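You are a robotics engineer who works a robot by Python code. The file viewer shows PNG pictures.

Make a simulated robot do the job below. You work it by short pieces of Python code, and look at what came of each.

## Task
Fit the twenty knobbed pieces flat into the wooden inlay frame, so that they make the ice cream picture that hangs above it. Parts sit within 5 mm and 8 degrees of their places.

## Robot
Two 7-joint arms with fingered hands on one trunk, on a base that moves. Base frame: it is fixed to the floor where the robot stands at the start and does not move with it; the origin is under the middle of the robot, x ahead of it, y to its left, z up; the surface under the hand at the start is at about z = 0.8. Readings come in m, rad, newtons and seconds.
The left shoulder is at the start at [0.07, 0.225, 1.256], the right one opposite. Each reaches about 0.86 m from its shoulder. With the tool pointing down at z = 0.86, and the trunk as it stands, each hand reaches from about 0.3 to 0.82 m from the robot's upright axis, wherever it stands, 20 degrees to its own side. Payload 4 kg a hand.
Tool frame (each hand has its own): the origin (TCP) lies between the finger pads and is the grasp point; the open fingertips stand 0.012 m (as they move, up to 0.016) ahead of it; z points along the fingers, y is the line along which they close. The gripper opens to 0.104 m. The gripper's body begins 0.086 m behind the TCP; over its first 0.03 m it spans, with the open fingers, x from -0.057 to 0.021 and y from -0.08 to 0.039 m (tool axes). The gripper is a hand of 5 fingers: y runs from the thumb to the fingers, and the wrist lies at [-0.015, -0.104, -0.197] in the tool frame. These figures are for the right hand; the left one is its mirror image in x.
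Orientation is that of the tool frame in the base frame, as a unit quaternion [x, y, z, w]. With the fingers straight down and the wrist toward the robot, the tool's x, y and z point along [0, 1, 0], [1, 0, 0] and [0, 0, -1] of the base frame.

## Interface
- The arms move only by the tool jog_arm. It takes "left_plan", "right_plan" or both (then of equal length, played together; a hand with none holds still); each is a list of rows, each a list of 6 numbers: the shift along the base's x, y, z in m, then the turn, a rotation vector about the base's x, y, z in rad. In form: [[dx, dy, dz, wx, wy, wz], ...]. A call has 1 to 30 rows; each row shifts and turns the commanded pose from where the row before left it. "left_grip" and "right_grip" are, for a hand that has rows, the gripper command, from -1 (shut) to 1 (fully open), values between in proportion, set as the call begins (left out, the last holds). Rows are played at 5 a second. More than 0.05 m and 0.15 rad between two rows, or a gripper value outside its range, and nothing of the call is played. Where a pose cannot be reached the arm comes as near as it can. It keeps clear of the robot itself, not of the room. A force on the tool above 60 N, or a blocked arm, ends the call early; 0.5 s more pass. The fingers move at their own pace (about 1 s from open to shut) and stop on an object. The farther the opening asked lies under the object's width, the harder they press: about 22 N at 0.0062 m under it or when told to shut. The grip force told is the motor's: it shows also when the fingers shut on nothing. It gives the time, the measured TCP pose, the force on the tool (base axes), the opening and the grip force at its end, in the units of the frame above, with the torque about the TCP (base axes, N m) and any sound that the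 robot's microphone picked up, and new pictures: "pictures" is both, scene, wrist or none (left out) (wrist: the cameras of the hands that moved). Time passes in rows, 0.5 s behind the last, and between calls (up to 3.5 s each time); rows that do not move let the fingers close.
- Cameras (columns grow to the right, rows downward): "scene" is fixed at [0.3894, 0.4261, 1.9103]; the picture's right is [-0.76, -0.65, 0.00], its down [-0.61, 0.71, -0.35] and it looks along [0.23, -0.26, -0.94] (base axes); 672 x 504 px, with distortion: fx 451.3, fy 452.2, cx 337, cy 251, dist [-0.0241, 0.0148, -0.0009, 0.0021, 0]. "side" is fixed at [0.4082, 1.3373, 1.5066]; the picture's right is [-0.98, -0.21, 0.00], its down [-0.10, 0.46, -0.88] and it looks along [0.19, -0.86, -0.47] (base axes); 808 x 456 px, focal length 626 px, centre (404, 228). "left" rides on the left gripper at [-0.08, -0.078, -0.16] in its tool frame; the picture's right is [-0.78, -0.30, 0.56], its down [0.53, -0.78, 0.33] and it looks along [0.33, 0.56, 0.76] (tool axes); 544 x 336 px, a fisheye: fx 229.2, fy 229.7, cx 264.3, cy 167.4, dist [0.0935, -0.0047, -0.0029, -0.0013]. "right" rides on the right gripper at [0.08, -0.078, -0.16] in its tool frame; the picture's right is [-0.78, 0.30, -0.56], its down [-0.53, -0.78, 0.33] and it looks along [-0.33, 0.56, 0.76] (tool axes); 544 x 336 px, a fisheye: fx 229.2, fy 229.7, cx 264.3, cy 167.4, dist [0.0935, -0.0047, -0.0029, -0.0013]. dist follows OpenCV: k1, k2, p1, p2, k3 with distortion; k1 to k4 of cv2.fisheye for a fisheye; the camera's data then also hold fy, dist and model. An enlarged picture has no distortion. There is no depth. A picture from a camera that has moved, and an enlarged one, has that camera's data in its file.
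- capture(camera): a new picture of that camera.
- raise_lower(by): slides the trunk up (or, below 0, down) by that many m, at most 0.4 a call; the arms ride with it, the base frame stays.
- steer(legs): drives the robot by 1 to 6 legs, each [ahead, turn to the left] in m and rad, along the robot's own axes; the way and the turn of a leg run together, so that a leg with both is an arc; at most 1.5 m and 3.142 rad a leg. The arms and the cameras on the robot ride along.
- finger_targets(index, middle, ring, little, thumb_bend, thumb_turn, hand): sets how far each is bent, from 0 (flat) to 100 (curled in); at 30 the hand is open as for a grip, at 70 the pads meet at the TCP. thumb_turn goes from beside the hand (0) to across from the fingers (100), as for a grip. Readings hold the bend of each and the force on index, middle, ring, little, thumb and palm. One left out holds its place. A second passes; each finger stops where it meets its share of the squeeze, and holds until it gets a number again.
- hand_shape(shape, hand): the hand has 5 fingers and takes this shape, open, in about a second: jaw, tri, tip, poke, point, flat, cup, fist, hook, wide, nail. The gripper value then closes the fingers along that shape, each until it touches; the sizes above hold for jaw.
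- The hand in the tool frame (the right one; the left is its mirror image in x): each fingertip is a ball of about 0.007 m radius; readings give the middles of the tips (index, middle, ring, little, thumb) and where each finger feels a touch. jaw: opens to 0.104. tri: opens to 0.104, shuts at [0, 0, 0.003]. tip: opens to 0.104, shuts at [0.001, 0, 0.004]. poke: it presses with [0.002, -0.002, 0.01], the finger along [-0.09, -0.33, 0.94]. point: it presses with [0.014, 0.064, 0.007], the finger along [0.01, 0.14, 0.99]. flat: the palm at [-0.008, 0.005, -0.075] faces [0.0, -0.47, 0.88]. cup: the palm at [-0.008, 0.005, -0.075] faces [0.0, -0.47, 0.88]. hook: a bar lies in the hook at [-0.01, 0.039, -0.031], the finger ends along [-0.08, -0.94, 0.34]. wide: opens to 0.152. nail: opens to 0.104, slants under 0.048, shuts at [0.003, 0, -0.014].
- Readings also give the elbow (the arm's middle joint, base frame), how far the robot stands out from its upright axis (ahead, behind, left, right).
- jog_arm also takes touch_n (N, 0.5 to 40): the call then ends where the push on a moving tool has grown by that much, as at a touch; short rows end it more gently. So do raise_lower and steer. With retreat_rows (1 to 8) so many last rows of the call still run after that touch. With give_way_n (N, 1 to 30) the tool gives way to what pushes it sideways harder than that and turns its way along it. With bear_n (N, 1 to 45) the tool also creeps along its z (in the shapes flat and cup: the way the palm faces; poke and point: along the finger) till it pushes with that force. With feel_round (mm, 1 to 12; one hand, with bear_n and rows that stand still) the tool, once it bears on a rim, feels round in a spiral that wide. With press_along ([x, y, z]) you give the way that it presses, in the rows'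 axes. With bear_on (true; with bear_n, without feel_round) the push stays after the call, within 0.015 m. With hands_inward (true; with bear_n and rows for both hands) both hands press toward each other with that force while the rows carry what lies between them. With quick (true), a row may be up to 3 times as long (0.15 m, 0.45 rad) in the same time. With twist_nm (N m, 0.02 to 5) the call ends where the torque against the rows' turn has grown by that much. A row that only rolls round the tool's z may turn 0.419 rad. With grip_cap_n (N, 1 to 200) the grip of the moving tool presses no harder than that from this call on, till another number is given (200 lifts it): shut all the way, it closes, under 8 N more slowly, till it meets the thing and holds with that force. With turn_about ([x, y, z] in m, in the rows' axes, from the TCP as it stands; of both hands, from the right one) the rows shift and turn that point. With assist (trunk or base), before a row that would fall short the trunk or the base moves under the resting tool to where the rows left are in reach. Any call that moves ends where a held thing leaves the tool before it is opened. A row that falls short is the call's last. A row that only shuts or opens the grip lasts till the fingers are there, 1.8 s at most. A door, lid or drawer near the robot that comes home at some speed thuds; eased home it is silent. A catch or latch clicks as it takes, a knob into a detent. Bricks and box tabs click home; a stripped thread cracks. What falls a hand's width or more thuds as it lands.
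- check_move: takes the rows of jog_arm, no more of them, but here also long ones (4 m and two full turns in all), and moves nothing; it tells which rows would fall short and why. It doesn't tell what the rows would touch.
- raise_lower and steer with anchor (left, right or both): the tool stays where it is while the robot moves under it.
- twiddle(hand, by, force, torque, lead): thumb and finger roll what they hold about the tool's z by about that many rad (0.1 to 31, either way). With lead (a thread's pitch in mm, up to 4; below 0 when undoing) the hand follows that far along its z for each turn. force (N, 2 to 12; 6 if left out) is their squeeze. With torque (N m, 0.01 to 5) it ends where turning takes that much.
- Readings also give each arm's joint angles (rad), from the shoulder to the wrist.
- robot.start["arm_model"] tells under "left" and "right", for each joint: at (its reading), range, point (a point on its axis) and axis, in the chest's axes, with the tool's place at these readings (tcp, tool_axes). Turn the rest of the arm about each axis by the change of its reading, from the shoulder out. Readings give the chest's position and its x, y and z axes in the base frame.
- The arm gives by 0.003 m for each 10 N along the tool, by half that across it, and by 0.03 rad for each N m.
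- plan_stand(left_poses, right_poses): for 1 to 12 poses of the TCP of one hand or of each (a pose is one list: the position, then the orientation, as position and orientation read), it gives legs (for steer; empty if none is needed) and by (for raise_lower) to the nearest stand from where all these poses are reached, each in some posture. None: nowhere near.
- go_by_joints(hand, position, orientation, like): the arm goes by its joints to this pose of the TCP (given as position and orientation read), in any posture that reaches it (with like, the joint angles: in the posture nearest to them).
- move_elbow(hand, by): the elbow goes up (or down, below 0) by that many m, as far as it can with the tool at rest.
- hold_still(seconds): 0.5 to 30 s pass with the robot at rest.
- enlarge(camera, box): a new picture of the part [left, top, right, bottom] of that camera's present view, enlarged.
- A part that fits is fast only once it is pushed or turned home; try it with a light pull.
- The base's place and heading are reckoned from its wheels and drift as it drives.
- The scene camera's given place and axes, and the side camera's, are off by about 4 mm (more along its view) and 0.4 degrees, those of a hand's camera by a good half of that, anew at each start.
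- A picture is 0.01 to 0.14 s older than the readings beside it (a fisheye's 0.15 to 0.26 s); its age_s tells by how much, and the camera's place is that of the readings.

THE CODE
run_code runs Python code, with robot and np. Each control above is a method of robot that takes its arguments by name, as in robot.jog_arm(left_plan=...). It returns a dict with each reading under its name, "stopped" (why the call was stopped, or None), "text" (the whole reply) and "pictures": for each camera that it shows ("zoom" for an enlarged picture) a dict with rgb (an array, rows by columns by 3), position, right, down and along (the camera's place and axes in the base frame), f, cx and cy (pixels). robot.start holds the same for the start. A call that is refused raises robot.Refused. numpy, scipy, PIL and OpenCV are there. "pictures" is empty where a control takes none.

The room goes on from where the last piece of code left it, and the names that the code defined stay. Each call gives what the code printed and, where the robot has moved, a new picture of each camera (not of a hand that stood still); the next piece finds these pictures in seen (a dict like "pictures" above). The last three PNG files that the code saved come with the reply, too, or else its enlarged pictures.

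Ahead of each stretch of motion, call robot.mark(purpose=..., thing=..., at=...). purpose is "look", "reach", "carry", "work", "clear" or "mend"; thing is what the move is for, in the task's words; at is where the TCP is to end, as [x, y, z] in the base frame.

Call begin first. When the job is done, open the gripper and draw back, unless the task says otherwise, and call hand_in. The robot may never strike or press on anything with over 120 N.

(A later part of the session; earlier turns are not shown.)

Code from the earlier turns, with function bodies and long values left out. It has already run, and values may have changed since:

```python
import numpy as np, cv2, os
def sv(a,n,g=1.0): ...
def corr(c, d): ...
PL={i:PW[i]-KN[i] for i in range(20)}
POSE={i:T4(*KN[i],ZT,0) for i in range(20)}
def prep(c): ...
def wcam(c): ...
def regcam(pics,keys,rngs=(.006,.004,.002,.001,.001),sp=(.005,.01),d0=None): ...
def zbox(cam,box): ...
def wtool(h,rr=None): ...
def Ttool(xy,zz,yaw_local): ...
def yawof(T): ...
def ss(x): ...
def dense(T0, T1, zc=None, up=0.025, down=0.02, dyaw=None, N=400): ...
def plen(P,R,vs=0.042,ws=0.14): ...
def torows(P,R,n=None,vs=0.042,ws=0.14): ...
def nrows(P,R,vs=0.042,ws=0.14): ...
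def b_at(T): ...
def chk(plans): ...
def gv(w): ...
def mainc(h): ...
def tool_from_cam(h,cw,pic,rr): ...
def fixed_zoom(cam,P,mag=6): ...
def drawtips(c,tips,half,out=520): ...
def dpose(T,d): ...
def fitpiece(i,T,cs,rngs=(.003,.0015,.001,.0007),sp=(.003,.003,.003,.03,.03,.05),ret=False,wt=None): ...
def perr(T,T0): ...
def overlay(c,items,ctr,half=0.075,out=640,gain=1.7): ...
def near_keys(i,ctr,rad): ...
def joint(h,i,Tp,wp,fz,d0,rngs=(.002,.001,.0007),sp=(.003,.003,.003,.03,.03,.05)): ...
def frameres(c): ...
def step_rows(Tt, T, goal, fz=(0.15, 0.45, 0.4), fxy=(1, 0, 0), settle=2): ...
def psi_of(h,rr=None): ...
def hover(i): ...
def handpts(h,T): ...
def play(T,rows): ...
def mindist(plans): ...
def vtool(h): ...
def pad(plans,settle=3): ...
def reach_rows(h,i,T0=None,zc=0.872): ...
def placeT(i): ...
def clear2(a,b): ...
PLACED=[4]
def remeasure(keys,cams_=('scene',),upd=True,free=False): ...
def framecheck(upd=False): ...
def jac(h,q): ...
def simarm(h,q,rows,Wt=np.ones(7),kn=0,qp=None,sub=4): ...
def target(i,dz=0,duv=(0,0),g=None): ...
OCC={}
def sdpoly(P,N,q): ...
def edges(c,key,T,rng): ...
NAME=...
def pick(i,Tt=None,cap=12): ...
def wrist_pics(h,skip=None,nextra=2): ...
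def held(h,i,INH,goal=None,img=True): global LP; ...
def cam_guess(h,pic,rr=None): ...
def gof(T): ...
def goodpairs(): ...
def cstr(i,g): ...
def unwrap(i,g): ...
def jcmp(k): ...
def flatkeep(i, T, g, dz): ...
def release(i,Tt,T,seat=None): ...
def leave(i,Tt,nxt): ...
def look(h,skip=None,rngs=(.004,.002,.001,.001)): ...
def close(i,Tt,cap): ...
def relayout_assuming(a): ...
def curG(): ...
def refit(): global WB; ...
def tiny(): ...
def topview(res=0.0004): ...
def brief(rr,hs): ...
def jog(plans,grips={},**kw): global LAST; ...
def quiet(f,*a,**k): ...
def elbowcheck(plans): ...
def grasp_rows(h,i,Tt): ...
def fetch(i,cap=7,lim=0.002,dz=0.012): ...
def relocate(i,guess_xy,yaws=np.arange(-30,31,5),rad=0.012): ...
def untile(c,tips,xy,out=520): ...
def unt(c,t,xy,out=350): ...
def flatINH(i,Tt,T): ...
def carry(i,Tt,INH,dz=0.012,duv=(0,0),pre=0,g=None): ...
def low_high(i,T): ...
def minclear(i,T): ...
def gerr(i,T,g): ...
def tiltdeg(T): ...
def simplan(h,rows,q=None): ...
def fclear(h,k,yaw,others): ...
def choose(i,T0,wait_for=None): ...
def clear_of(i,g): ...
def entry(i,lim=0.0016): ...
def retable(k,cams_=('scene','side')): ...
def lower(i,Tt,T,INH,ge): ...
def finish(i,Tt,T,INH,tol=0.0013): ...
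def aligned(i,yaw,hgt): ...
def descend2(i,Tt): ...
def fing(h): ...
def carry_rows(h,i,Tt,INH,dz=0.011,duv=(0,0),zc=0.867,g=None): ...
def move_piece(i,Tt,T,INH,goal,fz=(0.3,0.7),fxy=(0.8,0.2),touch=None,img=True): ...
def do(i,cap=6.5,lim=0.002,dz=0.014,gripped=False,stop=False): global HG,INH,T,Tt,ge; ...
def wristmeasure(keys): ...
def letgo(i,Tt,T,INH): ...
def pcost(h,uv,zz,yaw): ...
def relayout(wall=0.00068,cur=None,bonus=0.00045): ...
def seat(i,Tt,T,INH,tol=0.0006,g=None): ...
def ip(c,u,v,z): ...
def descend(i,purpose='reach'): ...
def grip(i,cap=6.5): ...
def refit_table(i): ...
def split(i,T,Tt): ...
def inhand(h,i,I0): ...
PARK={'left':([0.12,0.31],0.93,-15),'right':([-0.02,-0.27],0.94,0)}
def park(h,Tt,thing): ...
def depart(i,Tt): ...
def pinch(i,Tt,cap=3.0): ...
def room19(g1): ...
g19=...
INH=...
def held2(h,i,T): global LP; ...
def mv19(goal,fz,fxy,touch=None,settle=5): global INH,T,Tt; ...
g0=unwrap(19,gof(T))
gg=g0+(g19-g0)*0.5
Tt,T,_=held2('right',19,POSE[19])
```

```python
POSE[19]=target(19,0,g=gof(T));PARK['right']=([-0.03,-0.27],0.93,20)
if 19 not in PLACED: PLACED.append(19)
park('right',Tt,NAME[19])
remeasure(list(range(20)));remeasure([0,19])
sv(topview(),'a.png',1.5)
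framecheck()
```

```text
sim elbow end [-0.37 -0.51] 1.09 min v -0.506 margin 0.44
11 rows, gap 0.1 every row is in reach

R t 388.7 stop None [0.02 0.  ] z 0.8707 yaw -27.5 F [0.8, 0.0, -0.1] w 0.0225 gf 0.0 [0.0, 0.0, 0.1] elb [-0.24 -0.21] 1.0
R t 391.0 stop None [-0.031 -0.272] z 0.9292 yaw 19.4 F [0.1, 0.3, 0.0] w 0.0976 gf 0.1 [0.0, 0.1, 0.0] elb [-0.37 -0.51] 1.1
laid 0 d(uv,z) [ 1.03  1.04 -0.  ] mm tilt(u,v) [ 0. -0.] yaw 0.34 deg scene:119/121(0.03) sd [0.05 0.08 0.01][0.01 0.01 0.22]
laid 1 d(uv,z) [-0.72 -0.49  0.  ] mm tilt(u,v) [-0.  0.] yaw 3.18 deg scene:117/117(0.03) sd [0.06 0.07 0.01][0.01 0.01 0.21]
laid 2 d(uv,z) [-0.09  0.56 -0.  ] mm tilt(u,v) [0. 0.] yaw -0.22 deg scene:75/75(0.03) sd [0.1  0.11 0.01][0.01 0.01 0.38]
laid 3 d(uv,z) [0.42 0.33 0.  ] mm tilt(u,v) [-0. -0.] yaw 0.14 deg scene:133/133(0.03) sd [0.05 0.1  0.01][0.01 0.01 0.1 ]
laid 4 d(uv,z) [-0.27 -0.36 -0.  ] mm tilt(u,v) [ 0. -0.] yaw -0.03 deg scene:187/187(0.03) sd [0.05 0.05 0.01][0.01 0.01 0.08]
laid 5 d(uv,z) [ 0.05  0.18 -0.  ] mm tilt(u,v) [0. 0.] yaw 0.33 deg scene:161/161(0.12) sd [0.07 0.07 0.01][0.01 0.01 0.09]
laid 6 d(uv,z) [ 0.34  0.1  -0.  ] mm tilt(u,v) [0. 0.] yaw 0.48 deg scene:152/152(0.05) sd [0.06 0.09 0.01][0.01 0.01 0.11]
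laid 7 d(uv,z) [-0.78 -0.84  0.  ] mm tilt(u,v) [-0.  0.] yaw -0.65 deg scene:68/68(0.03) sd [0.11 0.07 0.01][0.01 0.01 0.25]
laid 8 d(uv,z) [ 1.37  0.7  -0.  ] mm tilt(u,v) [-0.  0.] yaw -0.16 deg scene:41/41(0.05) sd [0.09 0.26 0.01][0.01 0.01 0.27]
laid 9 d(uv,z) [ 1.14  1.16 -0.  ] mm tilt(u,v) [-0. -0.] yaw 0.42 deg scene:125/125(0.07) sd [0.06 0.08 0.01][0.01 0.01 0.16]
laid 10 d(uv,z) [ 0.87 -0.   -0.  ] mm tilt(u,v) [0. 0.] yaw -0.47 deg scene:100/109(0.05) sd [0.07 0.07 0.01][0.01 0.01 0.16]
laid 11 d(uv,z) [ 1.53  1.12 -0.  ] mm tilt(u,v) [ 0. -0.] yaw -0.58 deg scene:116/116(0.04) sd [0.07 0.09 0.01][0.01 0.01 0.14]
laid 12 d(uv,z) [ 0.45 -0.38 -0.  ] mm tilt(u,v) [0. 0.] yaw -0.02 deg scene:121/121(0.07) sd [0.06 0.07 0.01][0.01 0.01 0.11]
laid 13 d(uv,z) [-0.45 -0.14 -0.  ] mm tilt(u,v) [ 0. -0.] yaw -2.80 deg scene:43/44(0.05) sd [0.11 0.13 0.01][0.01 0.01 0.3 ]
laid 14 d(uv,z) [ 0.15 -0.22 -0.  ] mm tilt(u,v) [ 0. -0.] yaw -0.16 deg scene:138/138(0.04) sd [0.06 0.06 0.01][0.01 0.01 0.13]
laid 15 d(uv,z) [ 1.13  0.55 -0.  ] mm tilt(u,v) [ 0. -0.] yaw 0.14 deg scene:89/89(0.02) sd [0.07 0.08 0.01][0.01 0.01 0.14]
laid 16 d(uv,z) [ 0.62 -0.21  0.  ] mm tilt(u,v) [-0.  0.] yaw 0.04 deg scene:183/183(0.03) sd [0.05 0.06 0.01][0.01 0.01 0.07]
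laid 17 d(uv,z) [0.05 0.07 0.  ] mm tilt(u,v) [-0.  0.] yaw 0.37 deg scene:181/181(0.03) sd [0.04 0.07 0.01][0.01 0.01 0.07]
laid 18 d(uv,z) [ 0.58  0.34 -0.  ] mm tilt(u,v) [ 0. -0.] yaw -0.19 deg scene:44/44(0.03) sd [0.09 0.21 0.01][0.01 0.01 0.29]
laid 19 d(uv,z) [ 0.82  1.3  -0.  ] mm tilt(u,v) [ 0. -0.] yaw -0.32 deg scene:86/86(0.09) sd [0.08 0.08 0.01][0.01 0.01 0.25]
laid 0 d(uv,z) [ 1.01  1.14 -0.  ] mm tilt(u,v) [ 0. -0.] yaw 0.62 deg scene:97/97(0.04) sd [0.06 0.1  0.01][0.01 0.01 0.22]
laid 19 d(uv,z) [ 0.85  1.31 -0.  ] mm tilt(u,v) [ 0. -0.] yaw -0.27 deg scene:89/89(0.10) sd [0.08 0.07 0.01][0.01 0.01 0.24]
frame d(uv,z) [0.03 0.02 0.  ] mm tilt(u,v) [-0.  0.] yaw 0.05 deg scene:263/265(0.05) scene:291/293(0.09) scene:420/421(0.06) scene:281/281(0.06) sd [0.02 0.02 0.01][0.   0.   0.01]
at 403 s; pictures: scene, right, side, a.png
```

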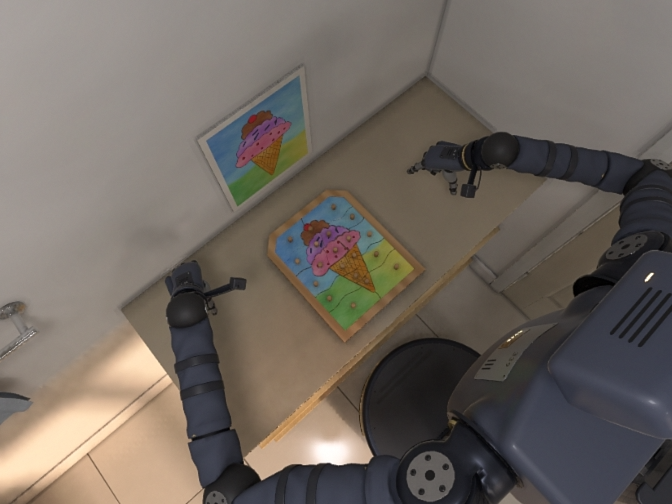

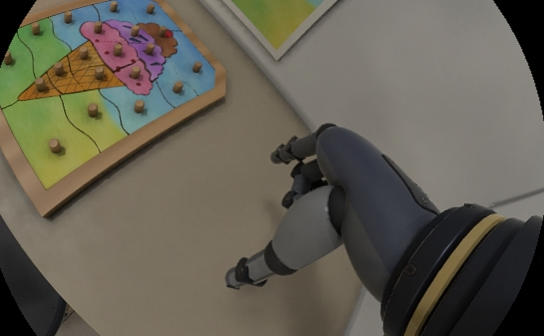

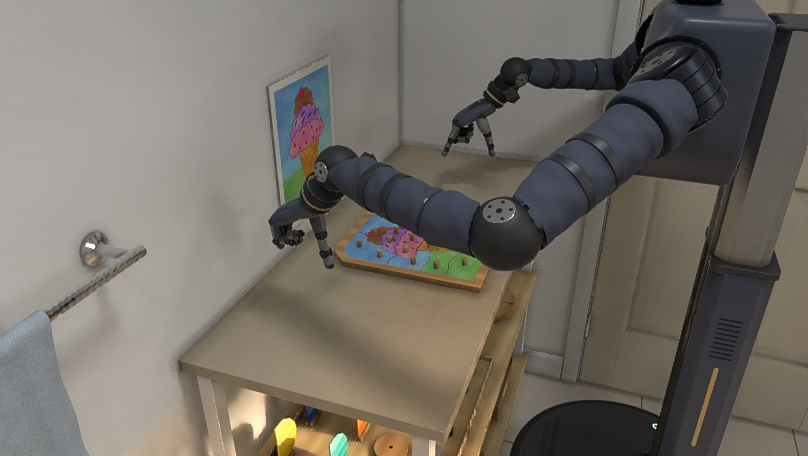

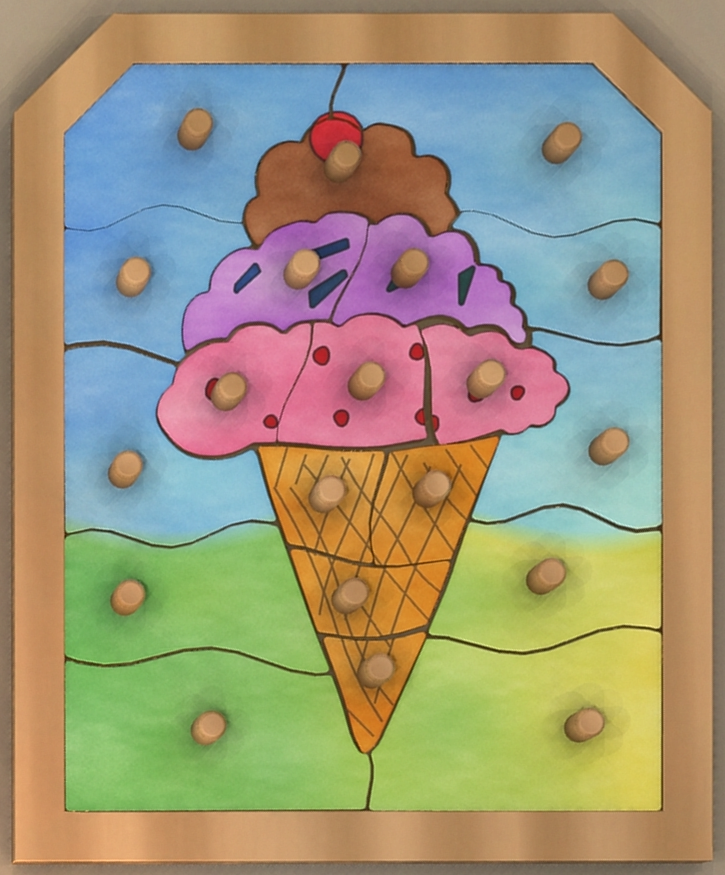

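```python
OCC.clear()
pr_=[zbox('right',b) for b in([0,0,120,110],[90,0,230,130],[10,80,150,210])]
d,cw,n,md=regcam(pr_,list(POSE),rngs=(.003,.002,.001,.001),d0=cam_guess('right',pr_[0]),sp=(.003,.005));print(n,md)
wp=[prep(corr(wcam(p),d)) for p in pr_]
for k in range(20):
    ctr=POSE[k][:3,:2]@PL[k].mean(0)+POSE[k][:3,3]
    T_,info=fitpiece(k,POSE[k],wp+[fixed_zoom(c,ctr) for c in('scene','side')],rngs=(.0015,.0008,.0006))
    print(k,perr(T_,target(k)),'h %.1f..%.1f'%tuple(np.array(low_high(k,T_))*1e3))
sv(np.hstack([cv2.resize(wp[0]['rgb'],(600,550)),cv2.resize(wp[1]['rgb'],(592,550)),cv2.resize(wp[2]['rgb'],(592,550))]),'b.png',1.6)
z=robot.enlarge(camera='side',box=[325,200,505,300]);sv(z['pictures']['zoom']['rgb'],'c.png',1.5)
```

```text
4839 9.400402076727835e-05
0 d(uv,z) [ 1.05  1.05 -0.1 ] mm tilt(u,v) [ 0.13 -0.04] yaw 0.29 deg h -0.2..-0.0
1 d(uv,z) [-0.72 -0.53 -0.07] mm tilt(u,v) [-0.16 -0.14] yaw 3.16 deg h -0.2..0.0
2 d(uv,z) [-0.09  0.59  0.07] mm tilt(u,v) [ 1.33 -0.24] yaw -0.41 deg h -0.4..0.4
3 d(uv,z) [0.39 0.17 0.07] mm tilt(u,v) [-0.17 -0.34] yaw 0.32 deg h -0.2..0.4
4 d(uv,z) [-0.27 -0.38 -0.07] mm tilt(u,v) [ 0.01 -0.05] yaw -0.06 deg h -0.1..0.0
5 d(uv,z) [ 0.19  0.28 -0.16] mm tilt(u,v) [0.46 0.16] yaw 0.29 deg h -0.4..0.3
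6 d(uv,z) [ 0.36 -0.01 -0.1 ] mm tilt(u,v) [ 0.14 -0.08] yaw 0.54 deg h -0.2..-0.0
7 d(uv,z) [-0.77 -0.84 -0.05] mm tilt(u,v) [ 0.15 -0.06] yaw -0.75 deg h -0.1..0.0
8 d(uv,z) [1.34 0.58 0.05] mm tilt(u,v) [-0.35  0.3 ] yaw -0.25 deg h -0.3..0.3
9 d(uv,z) [1.17 1.2  0.02] mm tilt(u,v) [ 0.14 -0.38] yaw 0.54 deg h -0.2..0.3
10 d(uv,z) [0.64 0.   0.17] mm tilt(u,v) [ 1.42 -0.23] yaw -0.64 deg h -0.5..0.7
11 d(uv,z) [ 1.53  1.08 -0.01] mm tilt(u,v) [0.55 0.23] yaw -0.64 deg h -0.2..0.2
12 d(uv,z) [ 0.36 -0.24  0.38] mm tilt(u,v) [0.68 0.43] yaw -0.07 deg h -0.4..0.9
13 d(uv,z) [-0.33 -0.26 -0.23] mm tilt(u,v) [-0.13  0.67] yaw -2.92 deg h -0.5..0.2
14 d(uv,z) [ 0.09 -0.25 -0.11] mm tilt(u,v) [ 1.   -0.17] yaw -0.09 deg h -0.6..0.4
15 d(uv,z) [1.16 0.52 0.01] mm tilt(u,v) [ 0.08 -0.28] yaw 0.22 deg h -0.3..0.2
16 d(uv,z) [ 0.45 -0.04  0.48] mm tilt(u,v) [0.15 0.14] yaw -0.03 deg h 0.2..0.7
17 d(uv,z) [0.02 0.06 0.05] mm tilt(u,v) [ 0.36 -0.08] yaw 0.35 deg h -0.2..0.3
18 d(uv,z) [ 0.76  0.82 -0.09] mm tilt(u,v) [ 0.25 -0.51] yaw 0.49 deg h -0.4..0.1
19 d(uv,z) [0.9  1.33 0.05] mm tilt(u,v) [ 0.64 -0.08] yaw -0.22 deg h -0.3..0.3
at 423 s; pictures: b.png, c.png
```

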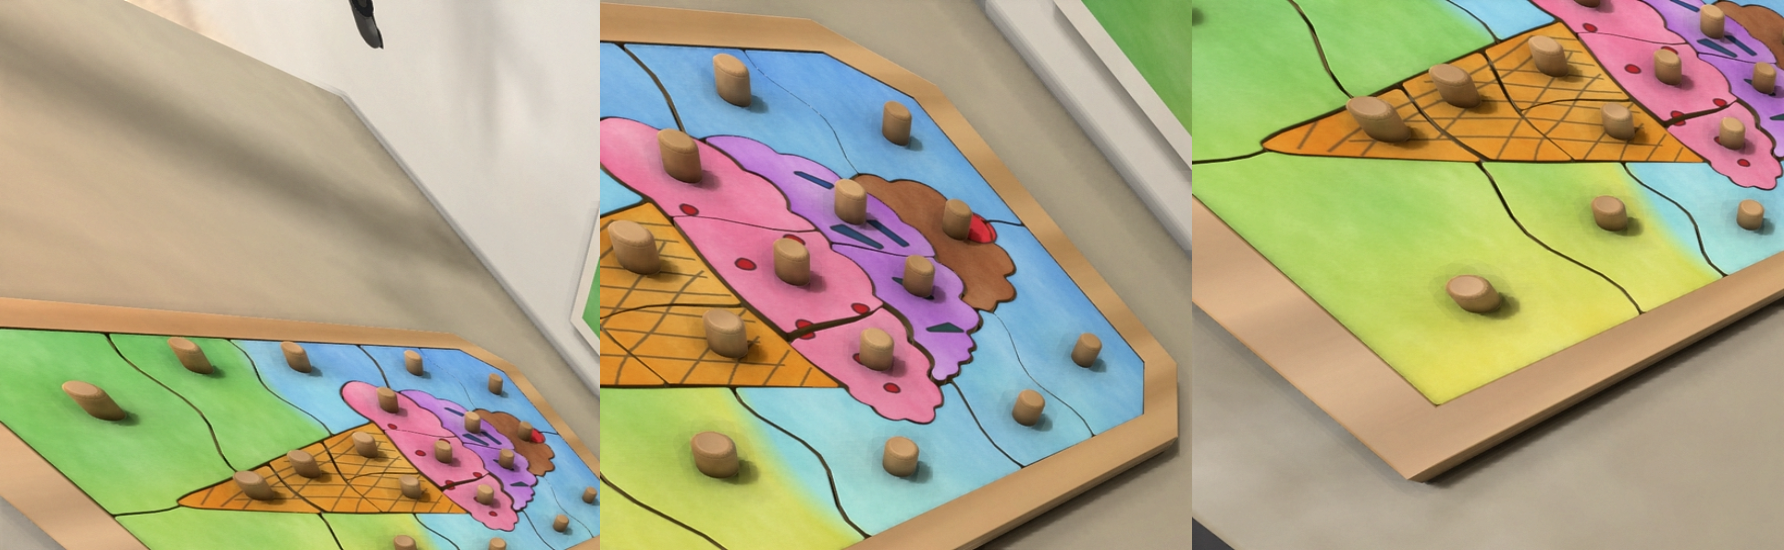

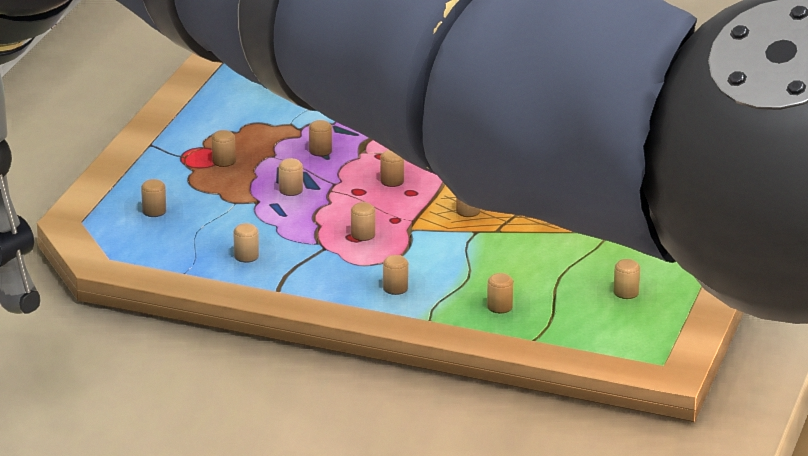

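Request:
hand_in()

```text
Handed in.
```

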